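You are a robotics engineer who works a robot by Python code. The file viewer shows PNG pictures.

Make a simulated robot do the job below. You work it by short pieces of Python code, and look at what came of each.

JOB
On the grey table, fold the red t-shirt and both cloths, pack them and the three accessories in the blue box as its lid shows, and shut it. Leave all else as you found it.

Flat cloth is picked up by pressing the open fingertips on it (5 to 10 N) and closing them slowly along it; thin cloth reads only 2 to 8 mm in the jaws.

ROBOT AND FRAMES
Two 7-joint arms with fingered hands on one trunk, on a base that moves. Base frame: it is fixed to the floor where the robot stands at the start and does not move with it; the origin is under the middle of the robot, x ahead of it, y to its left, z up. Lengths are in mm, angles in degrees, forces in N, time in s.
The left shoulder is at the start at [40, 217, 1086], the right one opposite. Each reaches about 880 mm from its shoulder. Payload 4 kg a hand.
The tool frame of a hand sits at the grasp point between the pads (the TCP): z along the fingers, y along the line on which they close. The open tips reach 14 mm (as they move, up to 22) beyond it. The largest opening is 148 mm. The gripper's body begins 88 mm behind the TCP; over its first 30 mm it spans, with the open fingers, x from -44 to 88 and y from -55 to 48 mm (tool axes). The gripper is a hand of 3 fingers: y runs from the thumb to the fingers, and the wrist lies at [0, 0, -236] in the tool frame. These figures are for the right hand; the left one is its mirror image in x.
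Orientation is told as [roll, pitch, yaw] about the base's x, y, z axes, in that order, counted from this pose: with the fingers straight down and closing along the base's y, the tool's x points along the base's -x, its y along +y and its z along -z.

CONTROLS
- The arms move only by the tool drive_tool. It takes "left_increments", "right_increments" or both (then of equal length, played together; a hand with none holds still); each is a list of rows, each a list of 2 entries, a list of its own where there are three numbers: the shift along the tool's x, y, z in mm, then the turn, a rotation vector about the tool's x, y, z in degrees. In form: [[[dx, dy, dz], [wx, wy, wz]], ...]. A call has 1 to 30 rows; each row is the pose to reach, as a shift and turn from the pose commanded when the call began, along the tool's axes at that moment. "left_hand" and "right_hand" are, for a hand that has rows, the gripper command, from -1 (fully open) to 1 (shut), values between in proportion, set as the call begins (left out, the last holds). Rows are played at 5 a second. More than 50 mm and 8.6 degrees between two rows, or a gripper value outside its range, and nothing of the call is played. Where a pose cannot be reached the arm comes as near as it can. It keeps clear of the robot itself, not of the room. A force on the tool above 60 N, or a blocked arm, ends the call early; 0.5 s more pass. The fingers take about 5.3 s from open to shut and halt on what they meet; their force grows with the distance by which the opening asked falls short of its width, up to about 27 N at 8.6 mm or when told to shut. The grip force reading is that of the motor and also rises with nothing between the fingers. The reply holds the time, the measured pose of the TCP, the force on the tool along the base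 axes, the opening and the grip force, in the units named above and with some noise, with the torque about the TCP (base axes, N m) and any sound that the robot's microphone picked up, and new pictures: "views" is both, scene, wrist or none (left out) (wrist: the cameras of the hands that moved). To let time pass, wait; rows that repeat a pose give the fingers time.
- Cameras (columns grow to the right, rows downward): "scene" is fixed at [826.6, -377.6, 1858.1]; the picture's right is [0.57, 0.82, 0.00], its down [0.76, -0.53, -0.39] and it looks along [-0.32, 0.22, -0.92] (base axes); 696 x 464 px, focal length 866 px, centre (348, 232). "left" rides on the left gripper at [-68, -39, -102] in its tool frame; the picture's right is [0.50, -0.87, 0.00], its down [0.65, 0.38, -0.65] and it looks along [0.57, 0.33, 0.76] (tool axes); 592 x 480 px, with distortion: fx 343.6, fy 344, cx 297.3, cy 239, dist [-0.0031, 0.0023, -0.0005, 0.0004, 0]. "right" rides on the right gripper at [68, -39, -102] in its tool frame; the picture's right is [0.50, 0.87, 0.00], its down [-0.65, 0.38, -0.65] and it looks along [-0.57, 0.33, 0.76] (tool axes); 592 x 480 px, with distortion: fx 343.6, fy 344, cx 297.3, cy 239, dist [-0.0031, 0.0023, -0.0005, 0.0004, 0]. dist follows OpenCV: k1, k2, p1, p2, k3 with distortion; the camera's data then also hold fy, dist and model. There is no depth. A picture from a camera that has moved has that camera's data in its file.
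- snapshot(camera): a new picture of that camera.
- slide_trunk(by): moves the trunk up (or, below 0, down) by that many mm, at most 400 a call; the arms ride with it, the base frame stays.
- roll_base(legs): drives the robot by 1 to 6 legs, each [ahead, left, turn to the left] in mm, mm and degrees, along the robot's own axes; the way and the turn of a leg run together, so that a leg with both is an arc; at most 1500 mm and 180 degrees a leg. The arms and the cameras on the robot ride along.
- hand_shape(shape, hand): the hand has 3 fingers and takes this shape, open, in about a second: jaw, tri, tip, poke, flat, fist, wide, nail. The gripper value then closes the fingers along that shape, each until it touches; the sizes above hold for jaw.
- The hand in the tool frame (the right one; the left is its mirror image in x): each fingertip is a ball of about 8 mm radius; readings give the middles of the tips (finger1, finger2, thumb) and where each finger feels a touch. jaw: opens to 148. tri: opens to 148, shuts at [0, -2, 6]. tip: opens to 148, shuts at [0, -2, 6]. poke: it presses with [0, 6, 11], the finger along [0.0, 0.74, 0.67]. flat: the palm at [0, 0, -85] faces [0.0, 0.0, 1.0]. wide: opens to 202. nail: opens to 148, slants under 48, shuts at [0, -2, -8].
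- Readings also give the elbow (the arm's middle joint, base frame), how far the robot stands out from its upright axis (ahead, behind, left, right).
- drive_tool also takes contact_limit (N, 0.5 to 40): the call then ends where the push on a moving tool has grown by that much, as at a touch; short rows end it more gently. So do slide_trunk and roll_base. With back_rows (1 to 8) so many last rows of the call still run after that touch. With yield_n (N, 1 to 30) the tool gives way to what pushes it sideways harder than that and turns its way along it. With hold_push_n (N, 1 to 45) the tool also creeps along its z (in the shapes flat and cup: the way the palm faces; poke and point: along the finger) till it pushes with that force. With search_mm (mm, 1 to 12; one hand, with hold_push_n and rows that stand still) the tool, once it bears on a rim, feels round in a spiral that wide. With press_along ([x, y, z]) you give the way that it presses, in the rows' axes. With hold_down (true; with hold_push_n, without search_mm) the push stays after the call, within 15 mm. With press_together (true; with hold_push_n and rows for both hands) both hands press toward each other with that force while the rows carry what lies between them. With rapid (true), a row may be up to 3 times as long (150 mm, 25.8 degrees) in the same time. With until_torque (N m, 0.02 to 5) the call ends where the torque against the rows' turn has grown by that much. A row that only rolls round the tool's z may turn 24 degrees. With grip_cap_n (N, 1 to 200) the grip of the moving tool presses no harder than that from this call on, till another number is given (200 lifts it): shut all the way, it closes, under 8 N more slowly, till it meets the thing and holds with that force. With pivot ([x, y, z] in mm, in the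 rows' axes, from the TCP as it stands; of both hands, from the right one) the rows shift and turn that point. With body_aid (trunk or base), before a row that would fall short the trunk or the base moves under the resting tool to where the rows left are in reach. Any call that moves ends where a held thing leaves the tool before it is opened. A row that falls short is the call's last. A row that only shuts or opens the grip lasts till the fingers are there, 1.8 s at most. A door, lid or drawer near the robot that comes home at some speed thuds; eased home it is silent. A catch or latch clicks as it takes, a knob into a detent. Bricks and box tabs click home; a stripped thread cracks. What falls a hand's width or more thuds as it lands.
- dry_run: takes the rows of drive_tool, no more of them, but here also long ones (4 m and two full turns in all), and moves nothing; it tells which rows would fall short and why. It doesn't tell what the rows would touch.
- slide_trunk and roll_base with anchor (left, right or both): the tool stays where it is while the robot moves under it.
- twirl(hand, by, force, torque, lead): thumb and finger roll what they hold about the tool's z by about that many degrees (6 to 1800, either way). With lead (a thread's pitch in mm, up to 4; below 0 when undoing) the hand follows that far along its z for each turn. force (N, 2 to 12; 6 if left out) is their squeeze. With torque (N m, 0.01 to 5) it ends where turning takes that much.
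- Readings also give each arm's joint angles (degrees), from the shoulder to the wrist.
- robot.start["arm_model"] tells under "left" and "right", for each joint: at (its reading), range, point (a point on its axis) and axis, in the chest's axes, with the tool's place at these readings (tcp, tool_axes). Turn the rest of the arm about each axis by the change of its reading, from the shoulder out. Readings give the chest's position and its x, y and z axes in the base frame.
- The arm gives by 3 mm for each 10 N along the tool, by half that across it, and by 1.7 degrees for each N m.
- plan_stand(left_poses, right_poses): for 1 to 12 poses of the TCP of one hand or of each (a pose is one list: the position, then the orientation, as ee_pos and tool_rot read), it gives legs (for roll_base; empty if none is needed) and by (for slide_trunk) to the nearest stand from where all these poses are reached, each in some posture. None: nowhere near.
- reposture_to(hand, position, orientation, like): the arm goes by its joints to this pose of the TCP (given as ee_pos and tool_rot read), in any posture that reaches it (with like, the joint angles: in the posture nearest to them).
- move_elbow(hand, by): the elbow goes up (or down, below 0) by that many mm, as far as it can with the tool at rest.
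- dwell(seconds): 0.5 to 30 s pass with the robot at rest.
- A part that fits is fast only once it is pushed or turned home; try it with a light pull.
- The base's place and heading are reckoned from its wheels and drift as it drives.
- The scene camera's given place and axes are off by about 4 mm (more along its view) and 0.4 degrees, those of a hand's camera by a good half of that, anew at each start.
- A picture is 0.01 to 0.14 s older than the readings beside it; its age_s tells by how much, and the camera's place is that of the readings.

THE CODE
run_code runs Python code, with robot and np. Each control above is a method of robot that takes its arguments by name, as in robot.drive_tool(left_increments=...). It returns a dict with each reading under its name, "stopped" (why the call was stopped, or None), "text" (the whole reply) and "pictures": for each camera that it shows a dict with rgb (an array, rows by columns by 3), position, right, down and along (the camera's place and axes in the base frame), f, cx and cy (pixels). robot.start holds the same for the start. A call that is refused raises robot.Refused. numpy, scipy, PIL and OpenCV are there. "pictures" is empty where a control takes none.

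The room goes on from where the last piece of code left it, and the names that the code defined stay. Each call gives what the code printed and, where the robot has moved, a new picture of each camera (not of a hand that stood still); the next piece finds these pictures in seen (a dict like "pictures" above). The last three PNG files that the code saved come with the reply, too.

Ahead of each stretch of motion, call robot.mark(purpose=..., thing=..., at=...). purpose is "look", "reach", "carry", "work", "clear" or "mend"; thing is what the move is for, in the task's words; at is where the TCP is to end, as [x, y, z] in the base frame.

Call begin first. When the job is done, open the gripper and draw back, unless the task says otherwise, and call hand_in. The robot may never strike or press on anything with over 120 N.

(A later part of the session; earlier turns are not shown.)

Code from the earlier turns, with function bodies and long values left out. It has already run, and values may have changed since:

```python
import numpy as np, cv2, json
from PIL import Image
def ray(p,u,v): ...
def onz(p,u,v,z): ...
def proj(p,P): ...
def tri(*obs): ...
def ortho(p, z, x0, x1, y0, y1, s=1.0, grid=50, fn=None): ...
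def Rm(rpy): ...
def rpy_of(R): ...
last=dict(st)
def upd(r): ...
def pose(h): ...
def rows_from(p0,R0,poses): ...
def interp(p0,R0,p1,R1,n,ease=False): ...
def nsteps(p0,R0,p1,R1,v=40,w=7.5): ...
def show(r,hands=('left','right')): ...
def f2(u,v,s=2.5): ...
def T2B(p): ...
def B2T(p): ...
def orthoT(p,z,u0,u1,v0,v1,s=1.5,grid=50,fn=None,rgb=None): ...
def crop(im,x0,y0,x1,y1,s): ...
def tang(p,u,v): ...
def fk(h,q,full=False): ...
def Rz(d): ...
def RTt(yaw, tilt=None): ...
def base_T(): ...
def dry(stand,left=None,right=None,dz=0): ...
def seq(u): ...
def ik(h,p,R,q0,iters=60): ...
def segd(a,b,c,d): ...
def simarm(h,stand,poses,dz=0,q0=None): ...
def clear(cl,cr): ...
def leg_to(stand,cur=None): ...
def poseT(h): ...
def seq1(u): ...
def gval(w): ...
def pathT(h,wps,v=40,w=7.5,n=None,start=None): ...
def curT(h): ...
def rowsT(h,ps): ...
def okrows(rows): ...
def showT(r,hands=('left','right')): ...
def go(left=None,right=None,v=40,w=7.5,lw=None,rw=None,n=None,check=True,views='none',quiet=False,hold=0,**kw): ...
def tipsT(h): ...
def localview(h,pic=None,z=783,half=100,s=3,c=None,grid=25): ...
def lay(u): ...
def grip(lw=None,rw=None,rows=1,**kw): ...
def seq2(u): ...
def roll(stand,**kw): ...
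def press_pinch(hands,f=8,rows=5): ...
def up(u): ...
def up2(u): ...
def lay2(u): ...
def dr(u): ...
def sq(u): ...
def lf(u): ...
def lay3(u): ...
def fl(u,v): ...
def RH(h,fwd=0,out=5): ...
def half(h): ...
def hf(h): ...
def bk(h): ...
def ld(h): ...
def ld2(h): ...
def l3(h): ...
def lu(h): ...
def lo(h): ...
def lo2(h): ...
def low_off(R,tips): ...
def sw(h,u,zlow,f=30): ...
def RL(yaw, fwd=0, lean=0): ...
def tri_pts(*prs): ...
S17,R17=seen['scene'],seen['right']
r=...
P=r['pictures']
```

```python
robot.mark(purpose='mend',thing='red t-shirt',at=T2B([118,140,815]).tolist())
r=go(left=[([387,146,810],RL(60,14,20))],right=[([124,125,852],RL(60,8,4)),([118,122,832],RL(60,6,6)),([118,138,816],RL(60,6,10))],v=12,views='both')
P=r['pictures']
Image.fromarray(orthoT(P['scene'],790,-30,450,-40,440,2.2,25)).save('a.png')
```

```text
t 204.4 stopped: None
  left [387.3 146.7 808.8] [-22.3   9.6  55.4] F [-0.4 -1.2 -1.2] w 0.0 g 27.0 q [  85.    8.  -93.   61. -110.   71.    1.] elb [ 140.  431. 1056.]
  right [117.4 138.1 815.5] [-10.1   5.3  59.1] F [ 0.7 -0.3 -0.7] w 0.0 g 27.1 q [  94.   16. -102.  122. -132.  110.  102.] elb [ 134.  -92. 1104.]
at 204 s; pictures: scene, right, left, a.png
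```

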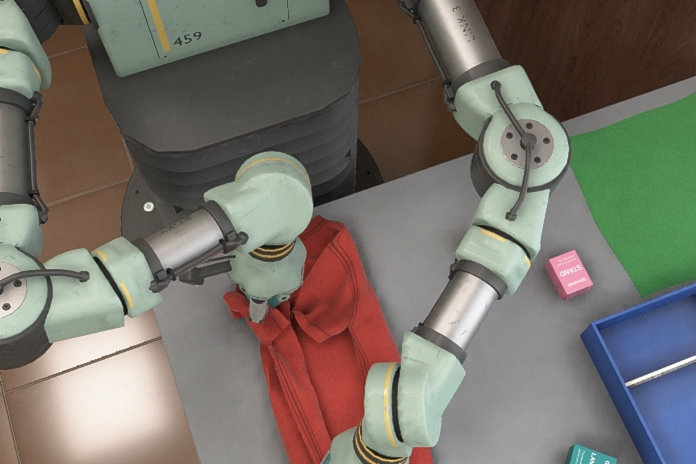

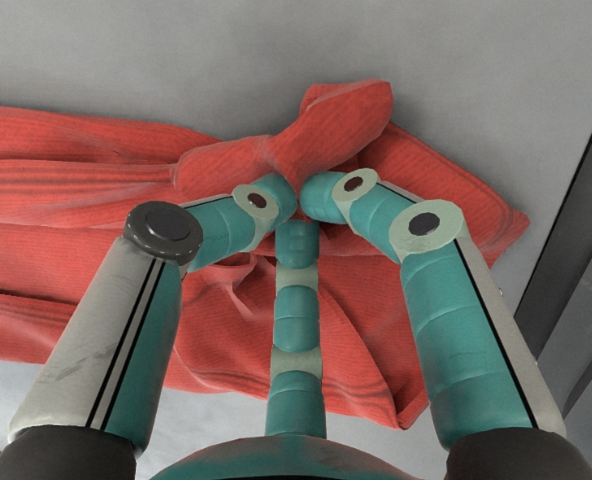

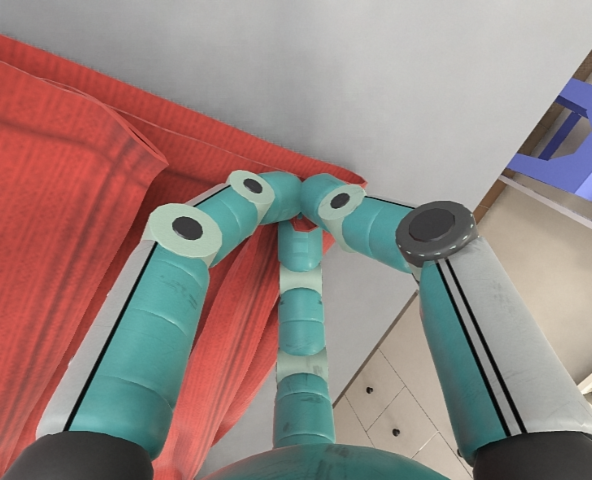

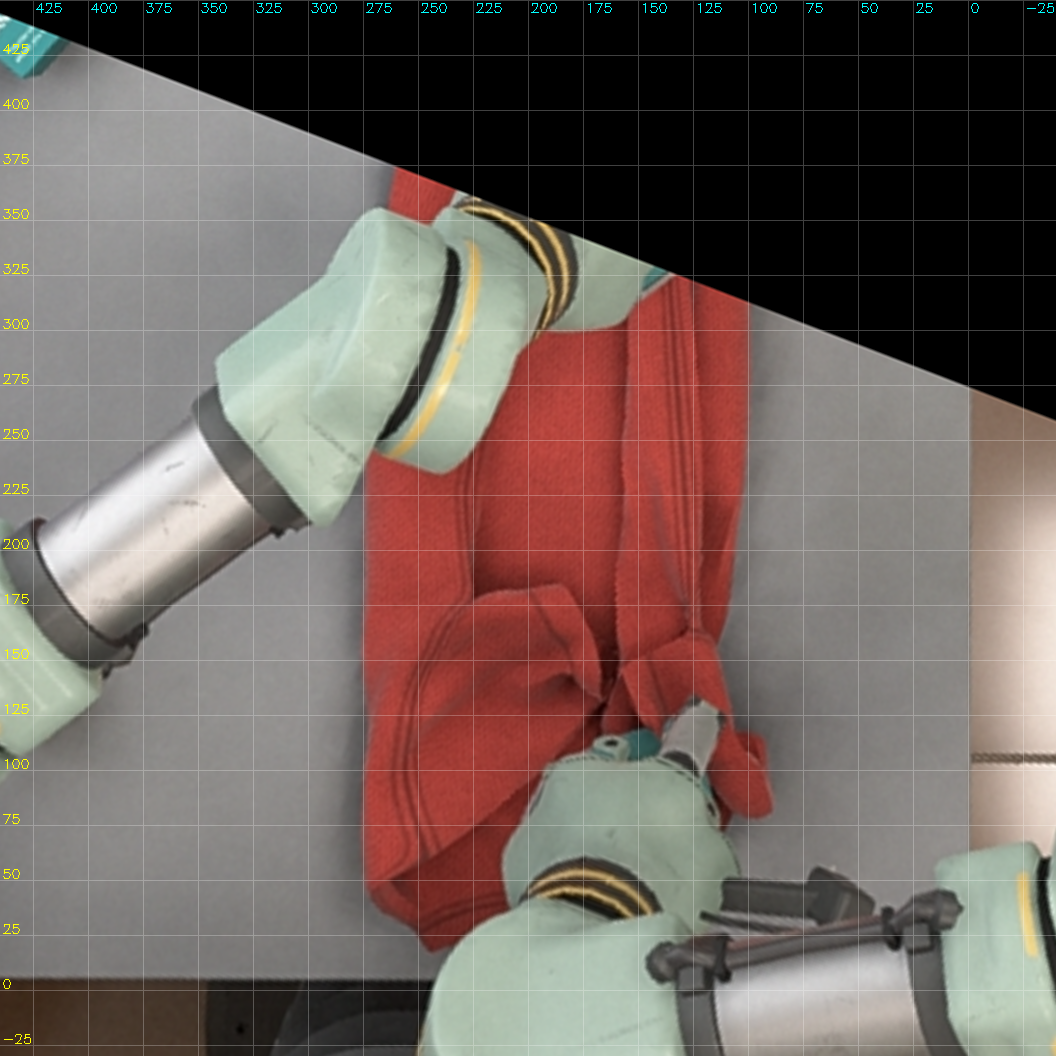

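```python
grip(rw=30)
r=go(right=[([117,140,835],RL(60,6,8)),([112,128,875],RL(90,6,0))],v=15,w=8,views='both')
P=r['pictures'];R18,S18=P['right'],P['scene']
Image.fromarray(crop(R18['rgb'],120,0,480,270,3.6)).save('a.png')
Image.fromarray(localview('right',R18,z=805,half=100,s=4.5)).save('b.png')
```

```text
t 205.5 stopped: None
  right [117.8 138.4 815.5] [-10.    5.3  59.1] F [ 0.2 -0.3 -0.8] w 31.9 g 0.0 q [  94.   16. -102.  122. -132.  110.  101.] elb [ 134.  -92. 1104.]
t 207.3 stopped: None
  right [112.3 128.1 874.9] [-6.2  0.1 90.2] F [ 0.6  1.  -1.4] w 31.6 g 0.1 q [ 101.   25.  -97.  129. -121.  100.   73.] elb [ 114. -146. 1149.]
at 207 s; pictures: scene, right, a.png, b.png
```

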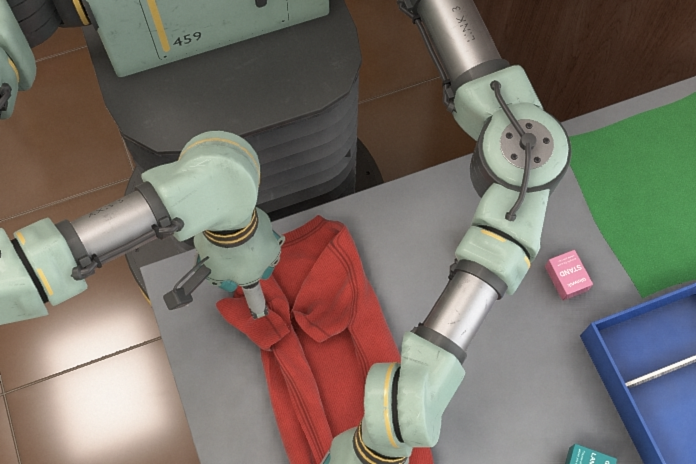

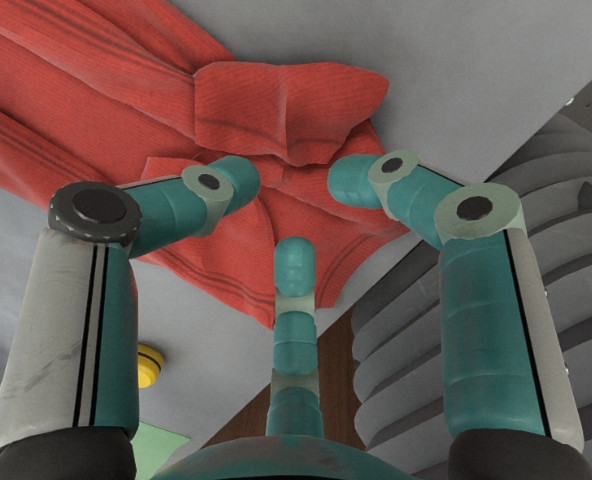

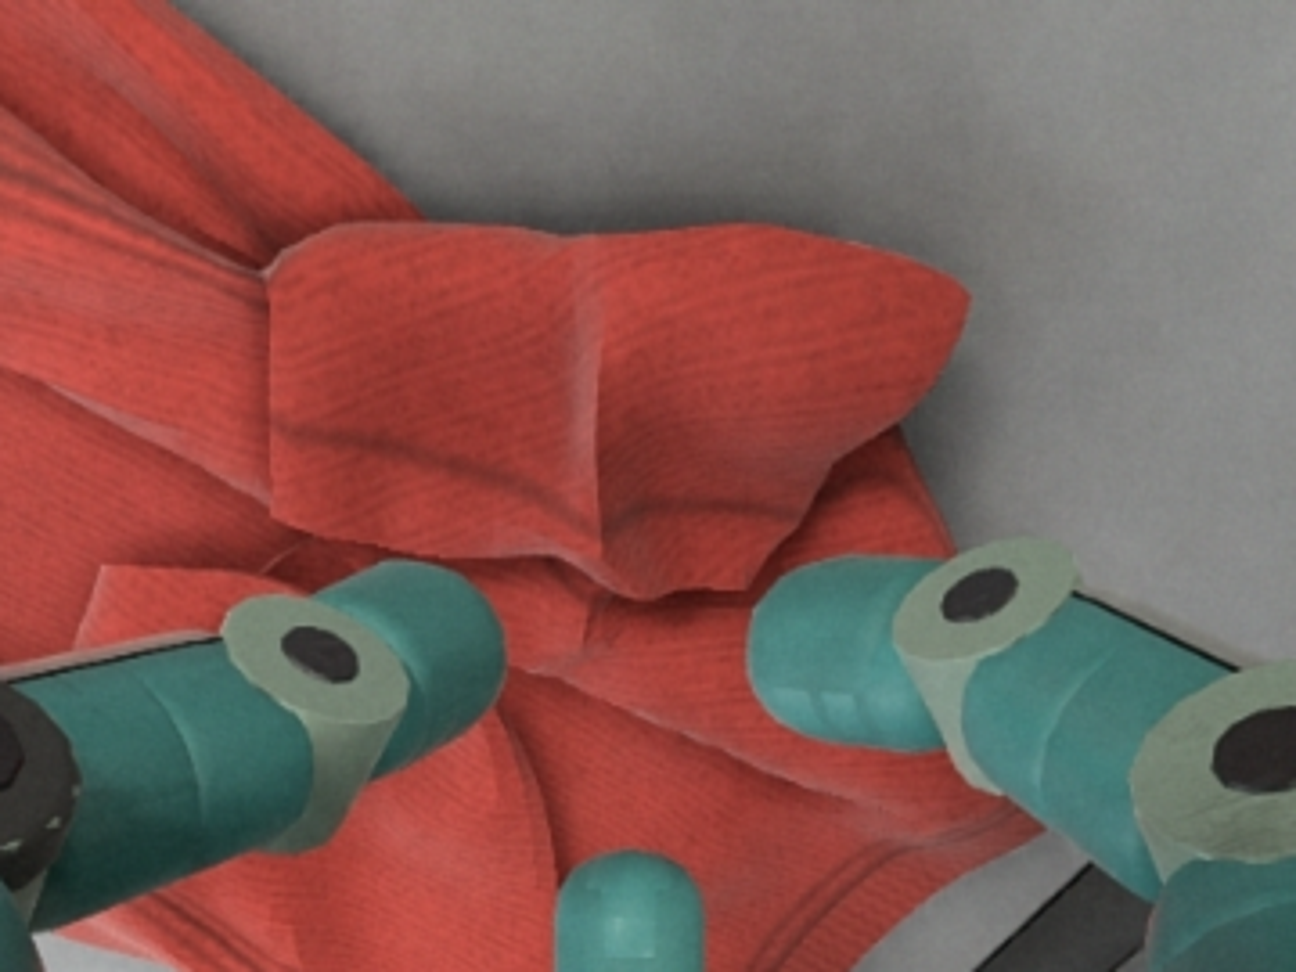

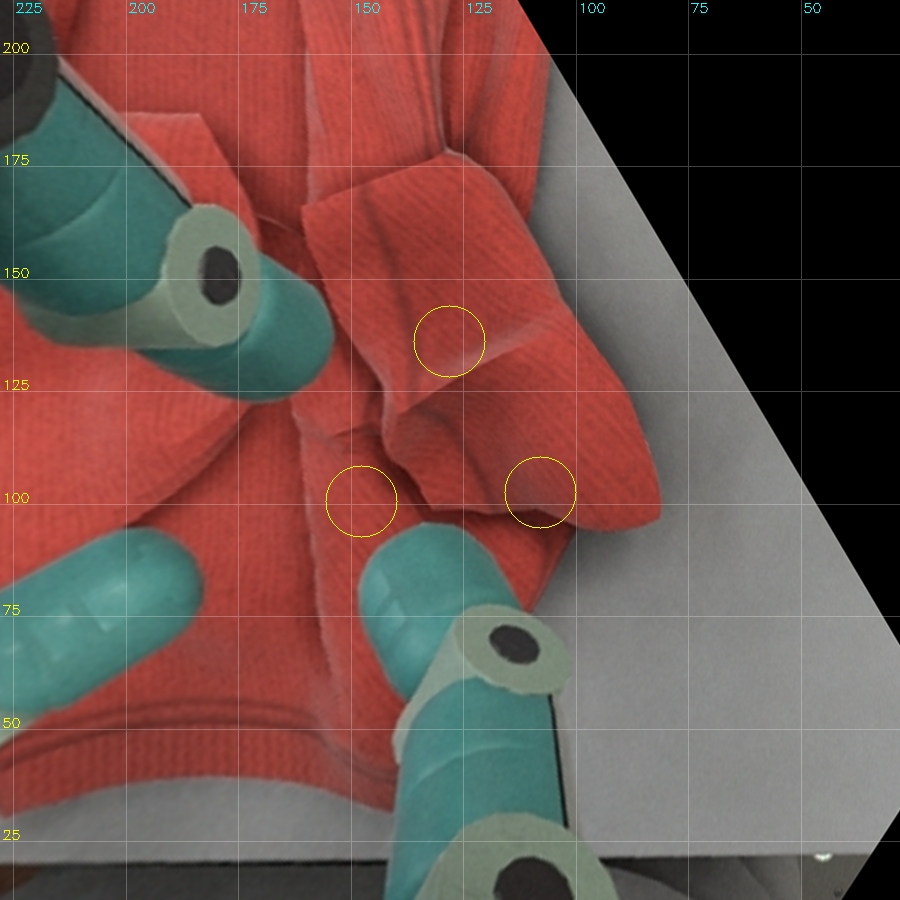

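```python
Image.fromarray(crop(S18['rgb'],200,260,350,380,8)).save('a.png')
for a,b in [((195.5,143),(290.5,331)),((389,82),(216,302)),((193,75),(268,350))]:
    X,e=tri((R18,*a),(S18,*b));print(B2T(X),e)
```

```text
[164.5 154.6 815.2] [0.4, 0.4]
[102.7  79.  832.6] [1.2, 1.2]
[177.1 121.8 817.5] [2.0, 2.0]
at 207 s; pictures: a.png
```

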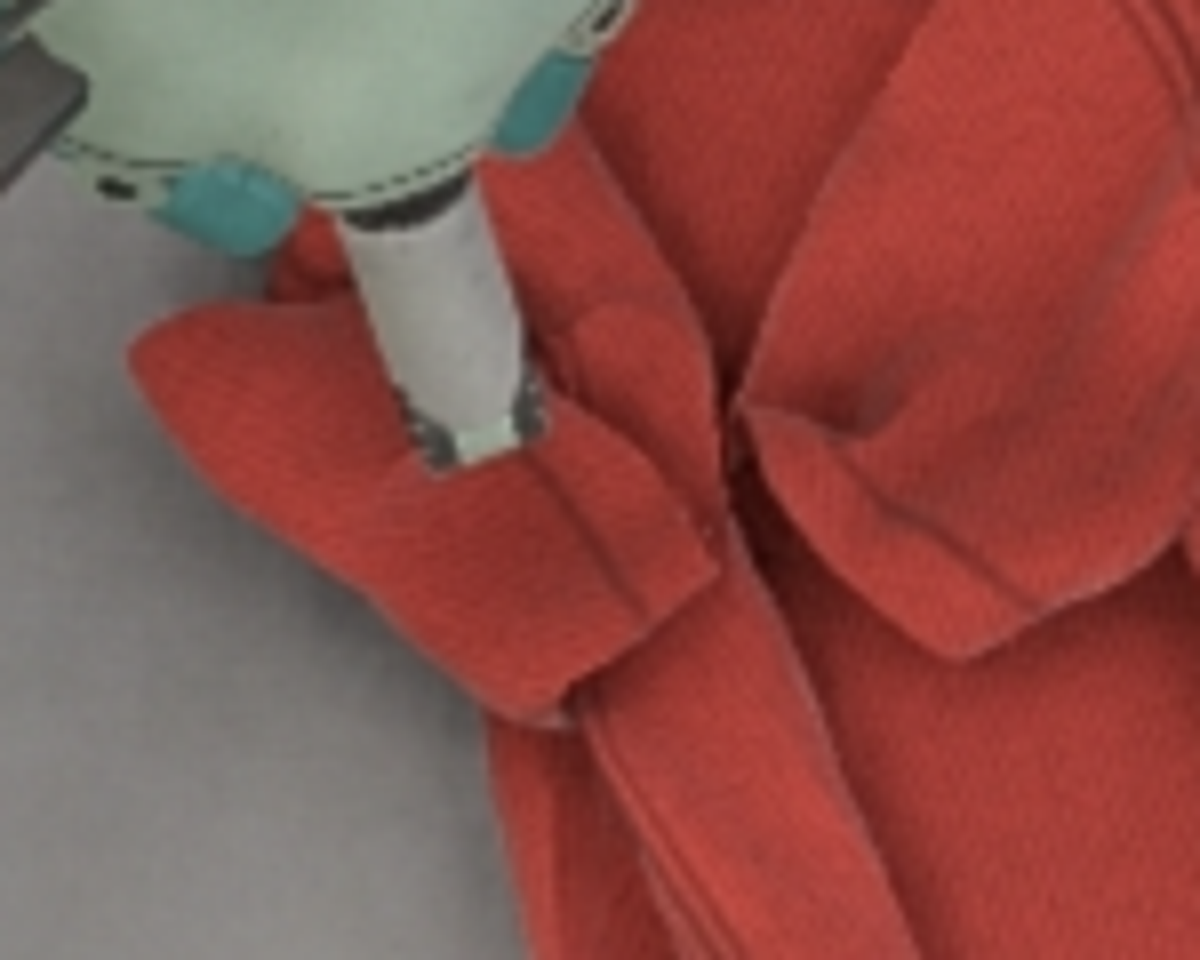

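```python
r=go(right=[([120,146,840],RL(65,6,12)),([121,143,818],RL(62,6,15)),([122,137,818],RL(62,6,15))],v=12,w=8,views='wrist')
Image.fromarray(crop(r['pictures']['right']['rgb'],150,60,450,290,4)).save('a.png')
```

```text
t 209.1 stopped: None
  right [121.8 137.5 817.6] [-12.6  10.2  60.2] F [0.6 0.4 0.3] w 31.6 g 0.2 q [  96.   12. -105.  119. -129.  111.   99.] elb [ 137.  -68. 1119.]
at 209 s; pictures: scene, right, a.png
```

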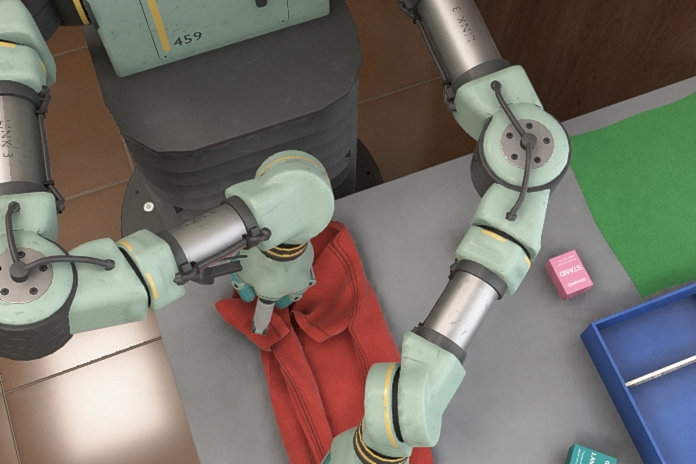

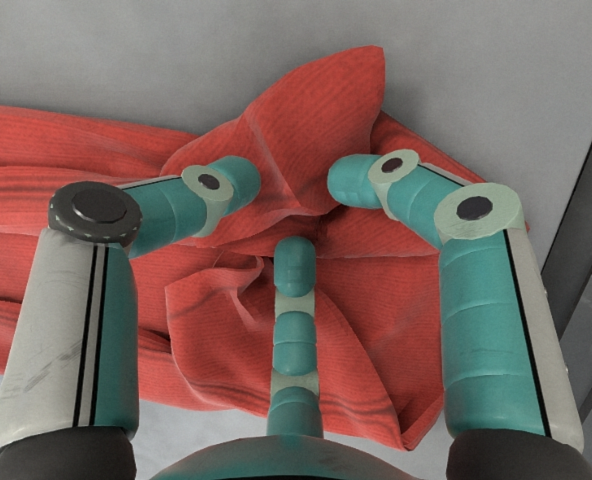

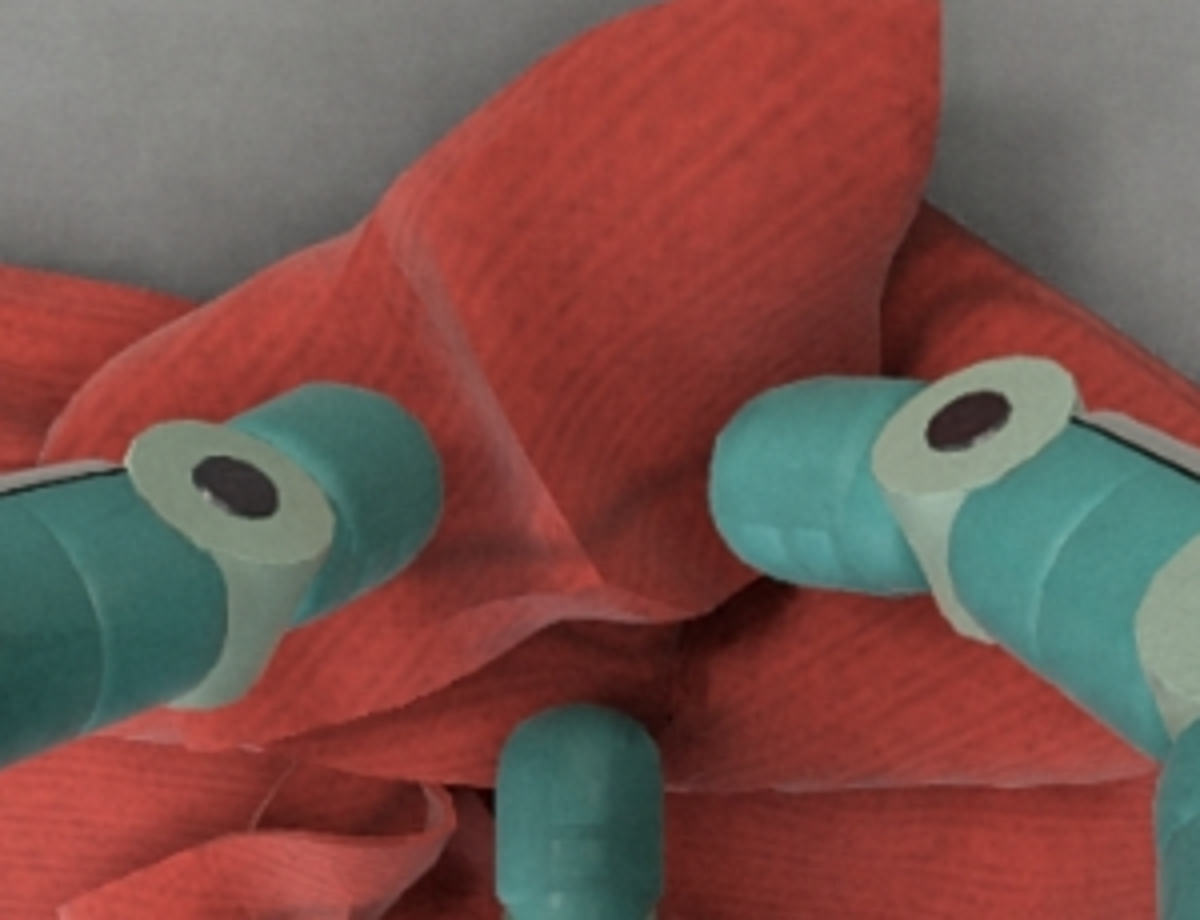

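```python
r=go(right=[([122,132,817],RL(62,6,15))],rw=0,v=3,hold=4)
r=go(right=[([124,145,842],RL(62,6,12)),([130,175,858],RL(62,8,10))],v=12,views='both')
Image.fromarray(orthoT(r['pictures']['scene'],795,-30,350,0,380,2.6,25)).save('a.png')
```

```text
t 210.9 stopped: None
  right [121.9 132.9 817.2] [-12.6  10.2  60.2] F [ 1.   1.2 -0.5] w 0.0 g 10.1 q [  96.   13. -105.  119. -130.  111.   99.] elb [ 137.  -72. 1119.]
t 213.8 stopped: None
  right [130.  174.9 857.8] [-11.5   5.2  60.8] F [ 0.6  0.2 -0.7] w 0.0 g 3.3 q [  99.   10.  -99.  117. -126.  111.   98.] elb [ 136.  -56. 1140.]
at 214 s; pictures: scene, right, a.png
```

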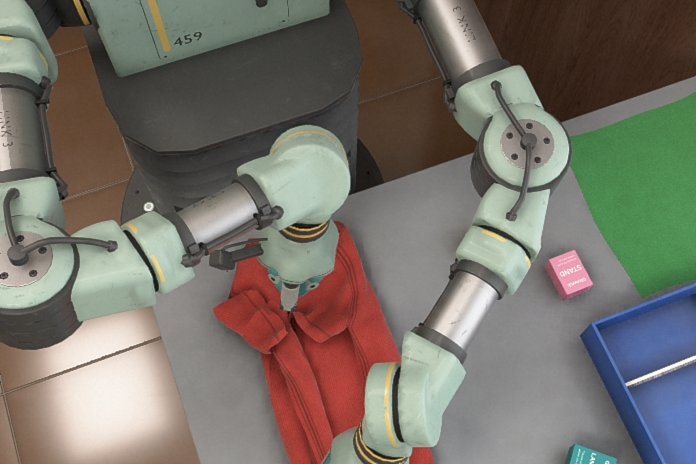

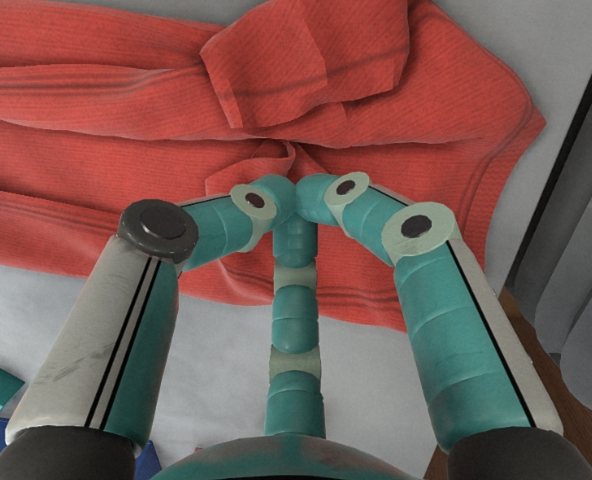

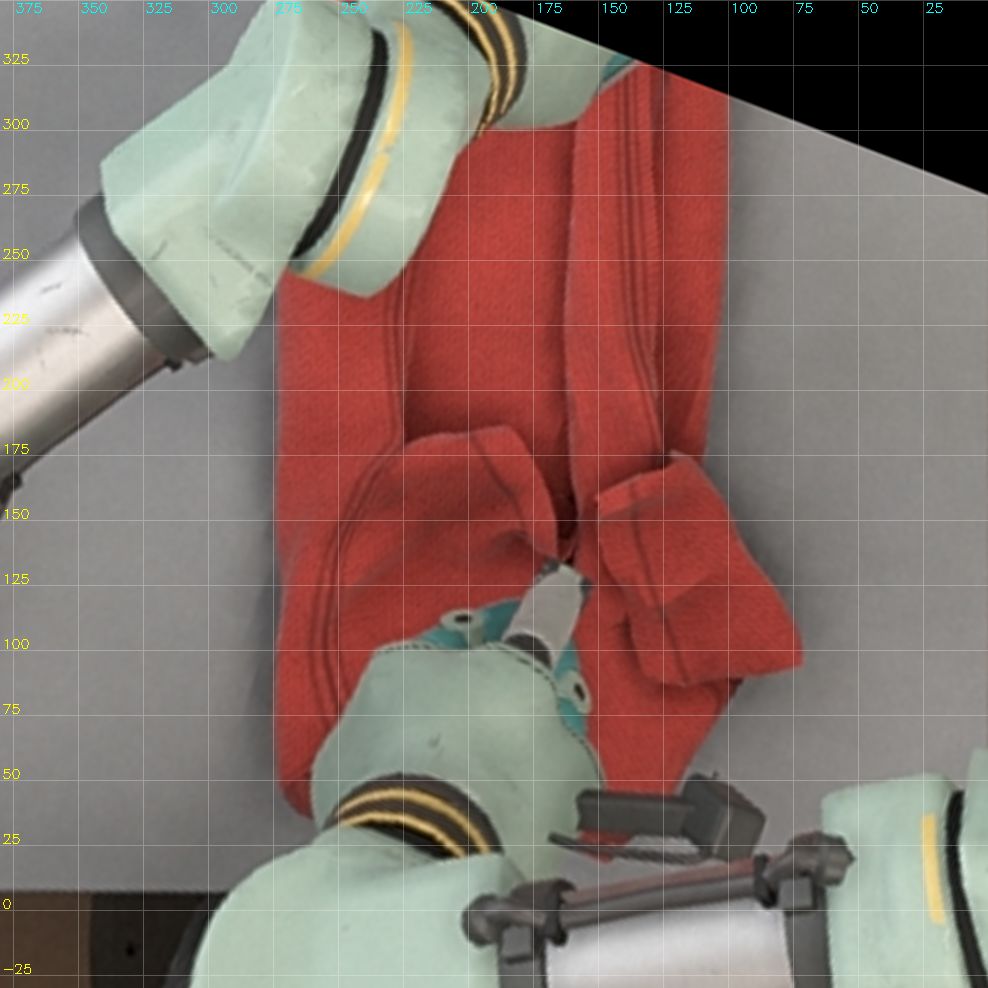

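```python
ps={}
for c in ['scene','left','right']:
    r=robot.snapshot(camera=c); ps[c]=r['pictures'][c]
from PIL import Image
for c in ps: Image.fromarray(ps[c]['rgb']).save(f'/tmp/s_{c}.png')
```

```text
at 214 s; pictures: s_scene.png, s_left.png, s_right.png
```

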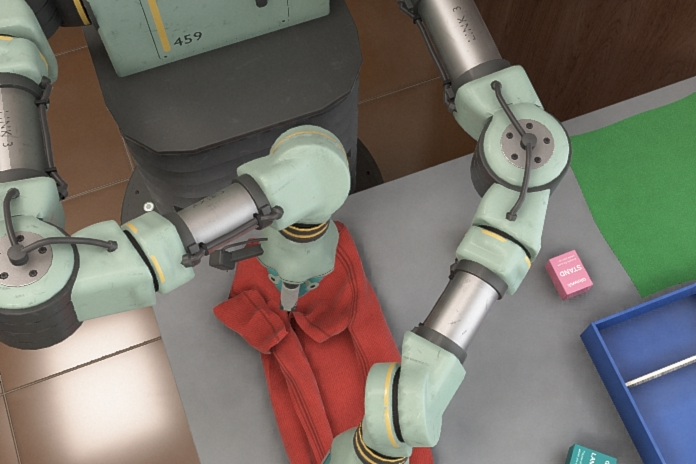

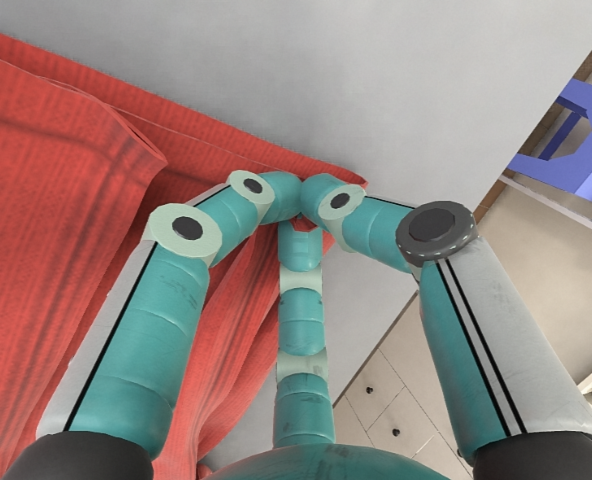

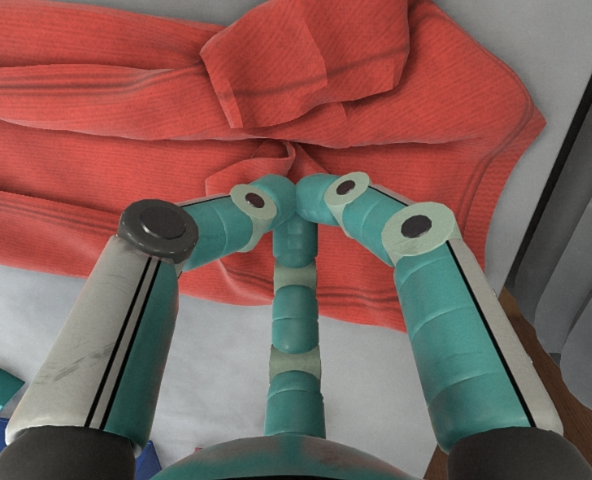

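```python
a=orthoT(ps['scene'],805,-20,330,30,330,3,25)
b=orthoT(ps['right'],810,-20,330,30,330,3,25)
Image.fromarray(np.hstack([a,b])).save('/tmp/a.png')
Image.fromarray(crop(ps['scene']['rgb'],200,230,400,400,5)).save('/tmp/b.png')
Image.fromarray(crop(ps['right']['rgb'],150,0,450,220,3)).save('/tmp/c.png')
print(poseT('left')[0],poseT('right')[0]); print(last['text'])
```

```text
[387.3 147.1 808.7] [130.  174.9 857.8]
t: 213.8
left_ee_pos: [749.6, -322.1, 808.7]
left_tool_rot: [-22.3, 9.6, 41.6]
left_wrist_force: [-0.9, -0.2, -0.5]
left_torque: [-0.04, -0.14, 0.07]
left_width: 0.0
left_grip_force: 26.5
left_shape: jaw
left_fingertips: [[-6.6, 5.3, 7.1], [8.5, 6.4, 7.1], [-0.2, -6.1, 6.8]]
left_joint angles: [85.3, 7.6, -93.2, 60.7, -110.4, 70.6, 0.7]
left_elbow: [577.0, 13.0, 1056.0]
right_ee_pos: [506.4, -233.8, 857.8]
right_tool_rot: [-11.5, 5.2, 47.0]
right_wrist_force: [0.6, 0.1, -0.7]
right_torque: [-0.04, 0.07, 0.01]
right_width: 0.0
right_grip_force: 3.3
right_shape: jaw
right_fingertips: [[5.8, 3.0, 6.9], [-5.6, 3.5, 6.6], [-0.9, -7.7, 6.3]]
right_joint angles: [98.9, 10.2, -99.2, 116.6, -126.4, 111.1, 98.3]
right_elbow: [457.0, -459.0, 1140.0]
right joints allow a turn about the tool's z of: [100.0, -280.0]
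trunk travel left (down, up): [-258.0, 248.0]
robot x, y, heading: [127.0, -116.3, -14.0]
stands out: [720.0, 280.0, 310.0, 320.0]
chest position: [133.7, -119.7, 1087.0]
chest axes: [[0.9709, -0.2395, -0.0051], [0.2395, 0.9709, 0.0], [0.005, -0.0012, 1.0]]
at 214 s; pictures: a.png, b.png, c.png
```

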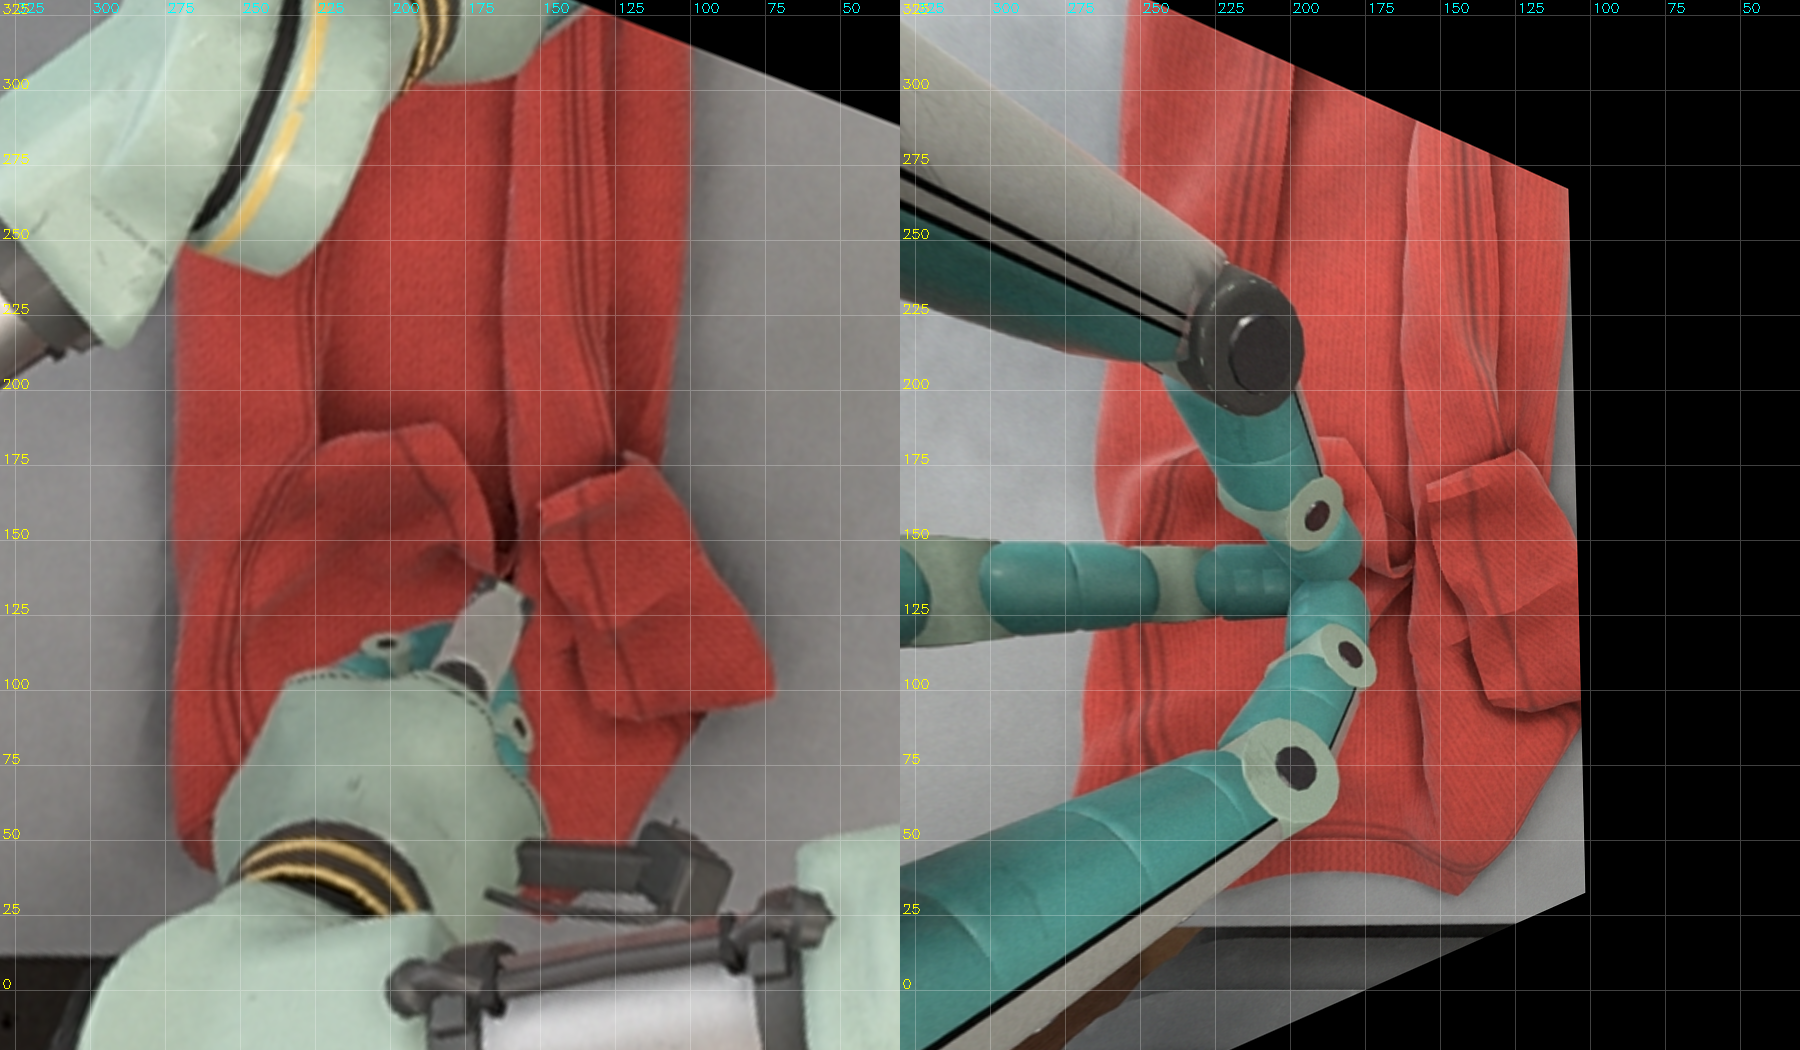

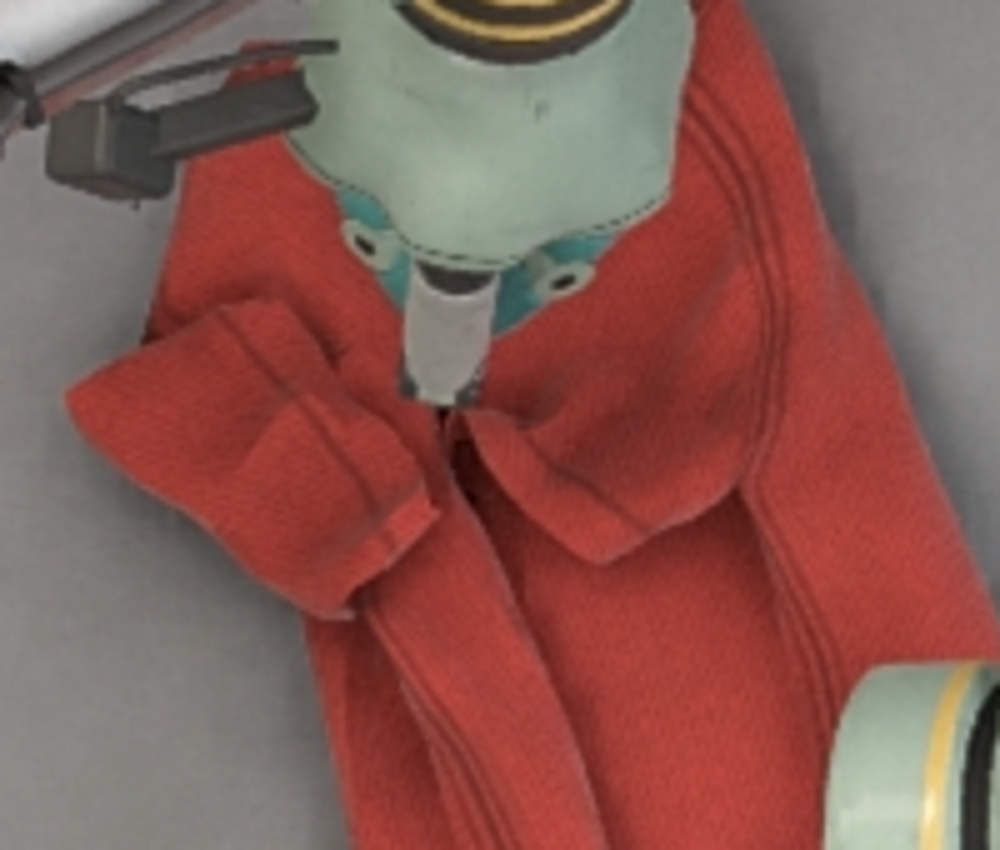

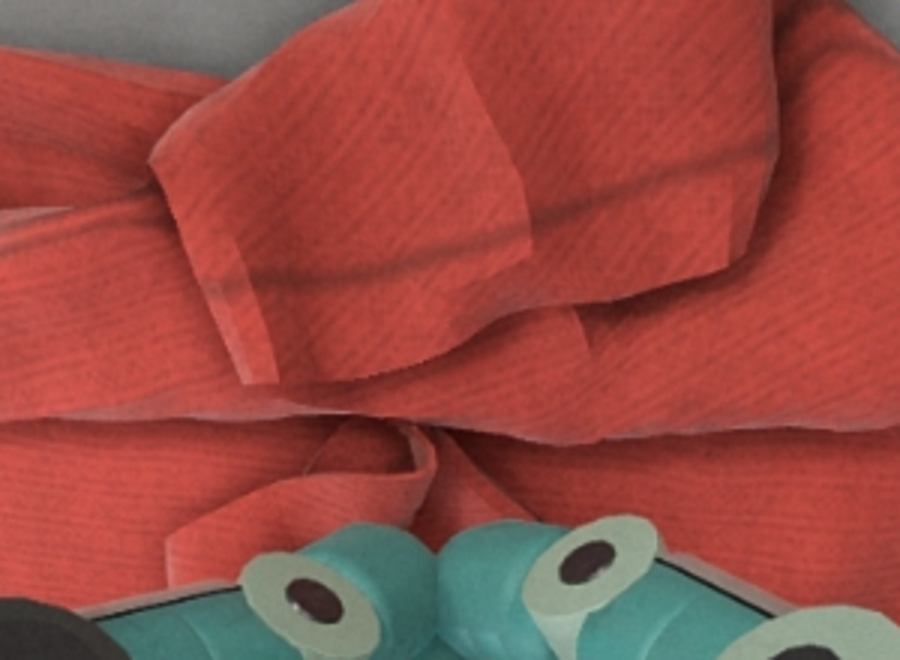

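```python
def Rdir(yaw,tilt,dirdeg):
    # wrist leans by tilt toward table direction dirdeg
    d=np.radians(dirdeg); ax=np.array([-np.sin(d),np.cos(d),0])
    return RTt(yaw,ax*tilt)
Rg=Rdir(153,35,243); print(Rg[:,2])
tip=np.array([98,73,828.]); G=tip+np.array([0.45*18,0.89*18,-6])
pre=G-Rg[:,2]*50
print(pre, dry(None,right=[(np.array([110,120,880.]),Rdir(110,15,243)),(pre,Rg),(G,Rg),(np.array([105,150,860.]),Rdir(153,5,243))]))
robot.mark(purpose='reach',thing='red t-shirt (right sleeve)',at=T2B(pre).tolist())
r=go(left=[([387,161,806],RL(60,14,26))],right=[([112,120,878],Rdir(108,14,243)),(pre,Rg)],rw=50,v=30,w=8,views='both')
P=r['pictures']
Image.fromarray(np.hstack([P['right']['rgb'],P['left']['rgb']])).save('/tmp/a.png')
```

```text
[ 0.3  0.5 -0.8]
[ 93.1  63.5 863. ] right hand would fall short: row 2 (row 2: joint 4 at its end (1 is at the shoulder); short by 26.0 mm and 20.0 degrees; another posture of the arm reaches the last pose; with body_aid the robot looks for a place from which the rows are in reach)
Traceback (most recent call last):
  File "code88", line 10, in <module>
    r=go(left=[([387,161,806],RL(60,14,26))],right=[([112,120,878],Rdir(108,14,243)),(pre,Rg)],rw=50,v=30,w=8,views='both')
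  File "code16", line 45, in go
    if 'fall short' in t: raise RuntimeError('DRY: '+t)
                          ^^^^^^^^^^^^^^^^^^^^^^^^^^^^^
RuntimeError: DRY: right hand would fall short: row 12, 13, 14 (row 12: joint 4 at its end (1 is at the shoulder); short by 8.0 mm and 6.0 degrees; the last pose is in reach with the trunk moved by 50.0 mm; with body_aid the robot looks for a place from which the rows are in reach)
left fingertips at the last pose, as now bent (base frame): [[755.0, -306.0, 794.0], [742.0, -313.0, 798.0], [757.0, -316.0, 801.0]]
right fingertips at the last pose, as now bent (base frame): [[449.0, -337.0, 854.0], [439.0, -329.0, 855.0], [450.0, -326.0, 862.0]]
at 214 s; pictures: scene
```

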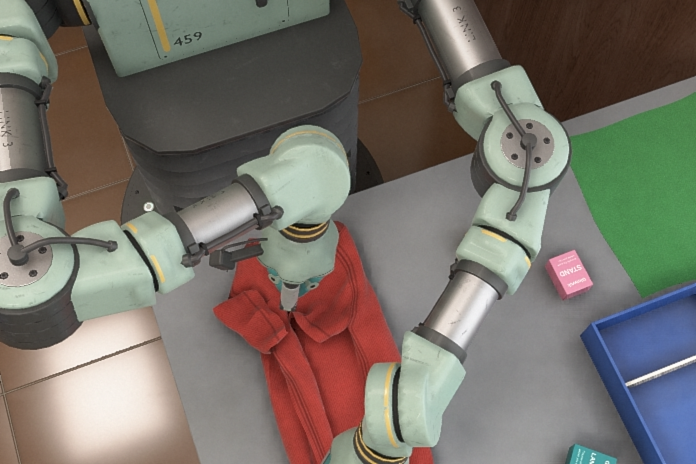

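```python
for dd,t in[(255,35),(265,35),(275,35),(270,40)]:
    Rg=Rdir(160,t,dd); pre=G-Rg[:,2]*45
    print(dd,t,pre, dry(None,right=[(np.array([112,120,878.]),Rdir(110,15,dd)),(pre,Rg),(G,Rg),(np.array([105,150,860.]),Rdir(160,5,dd)),(np.array([108,232,820.]),Rdir(160,20,95))]))
```

```text
255 35 [ 99.4  64.1 858.9] every row is in reach
265 35 [103.9  63.3 858.9] every row is in reach
275 35 [108.3  63.3 858.9] every row is in reach
270 40 [106.1  60.1 856.5] every row is in reach
at 214 s; pictures: scene
```

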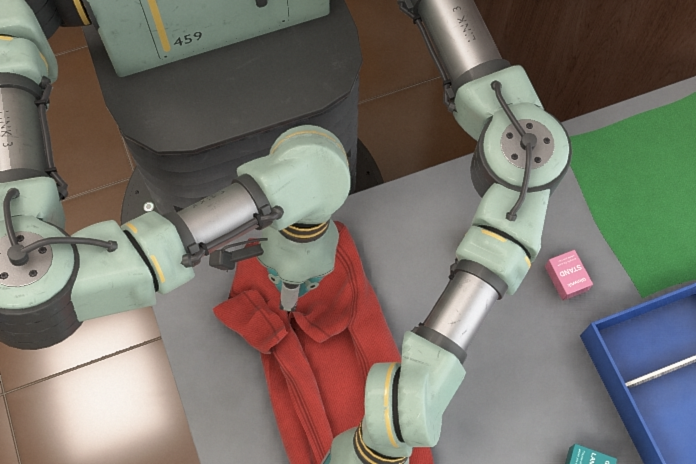

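```python
Rg=Rdir(160,38,262); pre=G-Rg[:,2]*48
robot.mark(purpose='reach',thing='red t-shirt (right sleeve)',at=T2B(pre).tolist())
r=go(left=[([387,161,806],RL(60,14,26))],right=[([114,118,878],Rdir(112,14,262)),(pre,Rg)],rw=50,v=30,w=8,views='both')
P=r['pictures']
```

```text
t 218.4 stopped: None
  left [387.2 161.1 805. ] [-25.4  14.5  53.7] F [ 0.5 -0.8 -1.2] w 0.0 g 27.3 q [  82.   12.  -88.   63. -109.   68.   -3.] elb [ 135.  462. 1035.]
  right [102.3  59.6 859. ] [-37.6  -7.3 162.4] F [-0.   0.1 -2. ] w 50.0 g 0.0 q [  86.   64.  -95.  135. -104.   56.  -17.] elb [ -40. -336. 1073.]
at 218 s; pictures: scene, right, left
```

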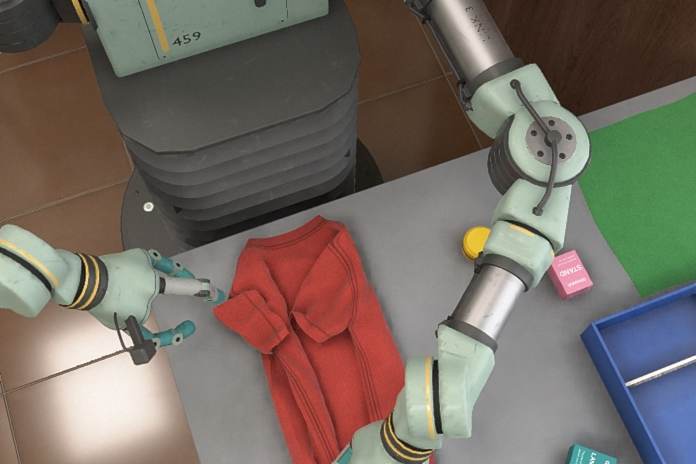

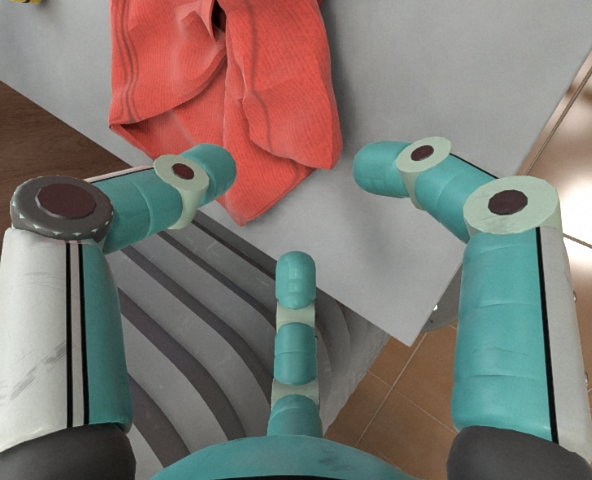

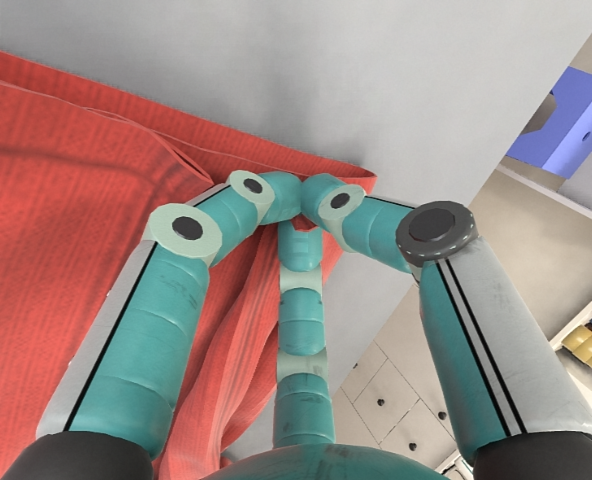

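```python
S=seen['scene'];Rr=seen['right']
t=tri((S,213.3,310),(Rr,333,169)); print(t)
t=t[0] if isinstance(t,tuple) else t
print(B2T(t))
for a,b in[((247.5,240),(242,226)),((257,291),(252,143))]:
    t=tri((S,*a),(Rr,*b)); t=t[0] if isinstance(t,tuple) else t; print(B2T(t))
print(tipsT('right'))
Image.fromarray(crop(Rr['rgb'],180,0,420,260,3.5)).save('/tmp/a.png')
```

```text
(array([ 457.8, -326.7,  814.5]), [1.2, 1.2])
[105.1  73.  814.5]
[ 19.6 144.9 788.9]
[ 95.5 132.4 805. ]
[array([124.8,  42.9, 840.8]), array([ 69.9,  59.9, 847.9]), array([113.5,  86.3, 873.5])]
at 218 s; pictures: a.png
```

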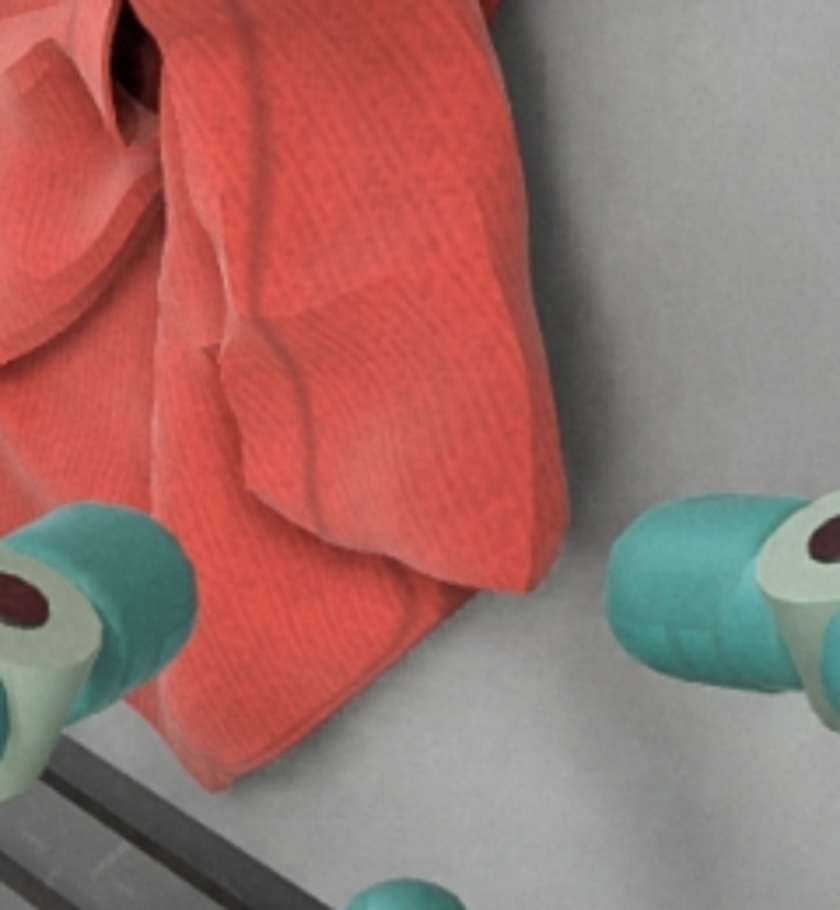

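```python
G=np.array([114,85,809.])
robot.mark(purpose='reach',thing='red t-shirt (right sleeve)',at=T2B(G).tolist())
r=go(right=[([110,68,822],Rg),(G,Rg)],left=[([387,161,806],RL(60,14,26))],lw=26,v=18,contact_limit=6)
r=go(right=[(G,Rg)],left=[([387,166,826],RL(60,14,26)),([387,200,862],RL(60,14,24)),([387,250,872],RL(60,14,22))],rw=0,n=10,views='both')
print(tipsT('right'))
```

```text
t 221.4 stopped: None
  left [387.2 161.1 805.1] [-25.4  14.5  53.7] F [ 0.5 -0.8 -0.8] w 25.9 g 0.0 q [  82.   12.  -88.   63. -109.   68.   -3.] elb [ 135.  462. 1035.]
  right [113.6  85.3 808.8] [-37.5  -7.3 162.3] F [ 0.3 -0.5 -2. ] w 50.0 g 0.1 q [  79.   58.  -97.  132. -113.   52.  -12.] elb [ -12. -314. 1043.]
t 223.8 stopped: None
  left [386.7 250.3 870.5] [-23.5  11.3  54.6] F [ 0.  -0.2 -1.5] w 26.2 g 0.2 q [  89.   23.  -89.   72. -107.   76.   -7.] elb [ 123.  528. 1084.]
  right [113.7  84.9 808.6] [-37.5  -7.3 162.3] F [ 0.4 -0.3 -2.1] w 0.0 g 27.0 q [  79.   58.  -97.  132. -113.   52.  -12.] elb [ -13. -315. 1043.]
[array([120.7,  83.5, 798.2]), array([105.2,  88.2, 800.1]), array([117.1,  95.7, 808. ])]
at 224 s; pictures: scene, right, left
```

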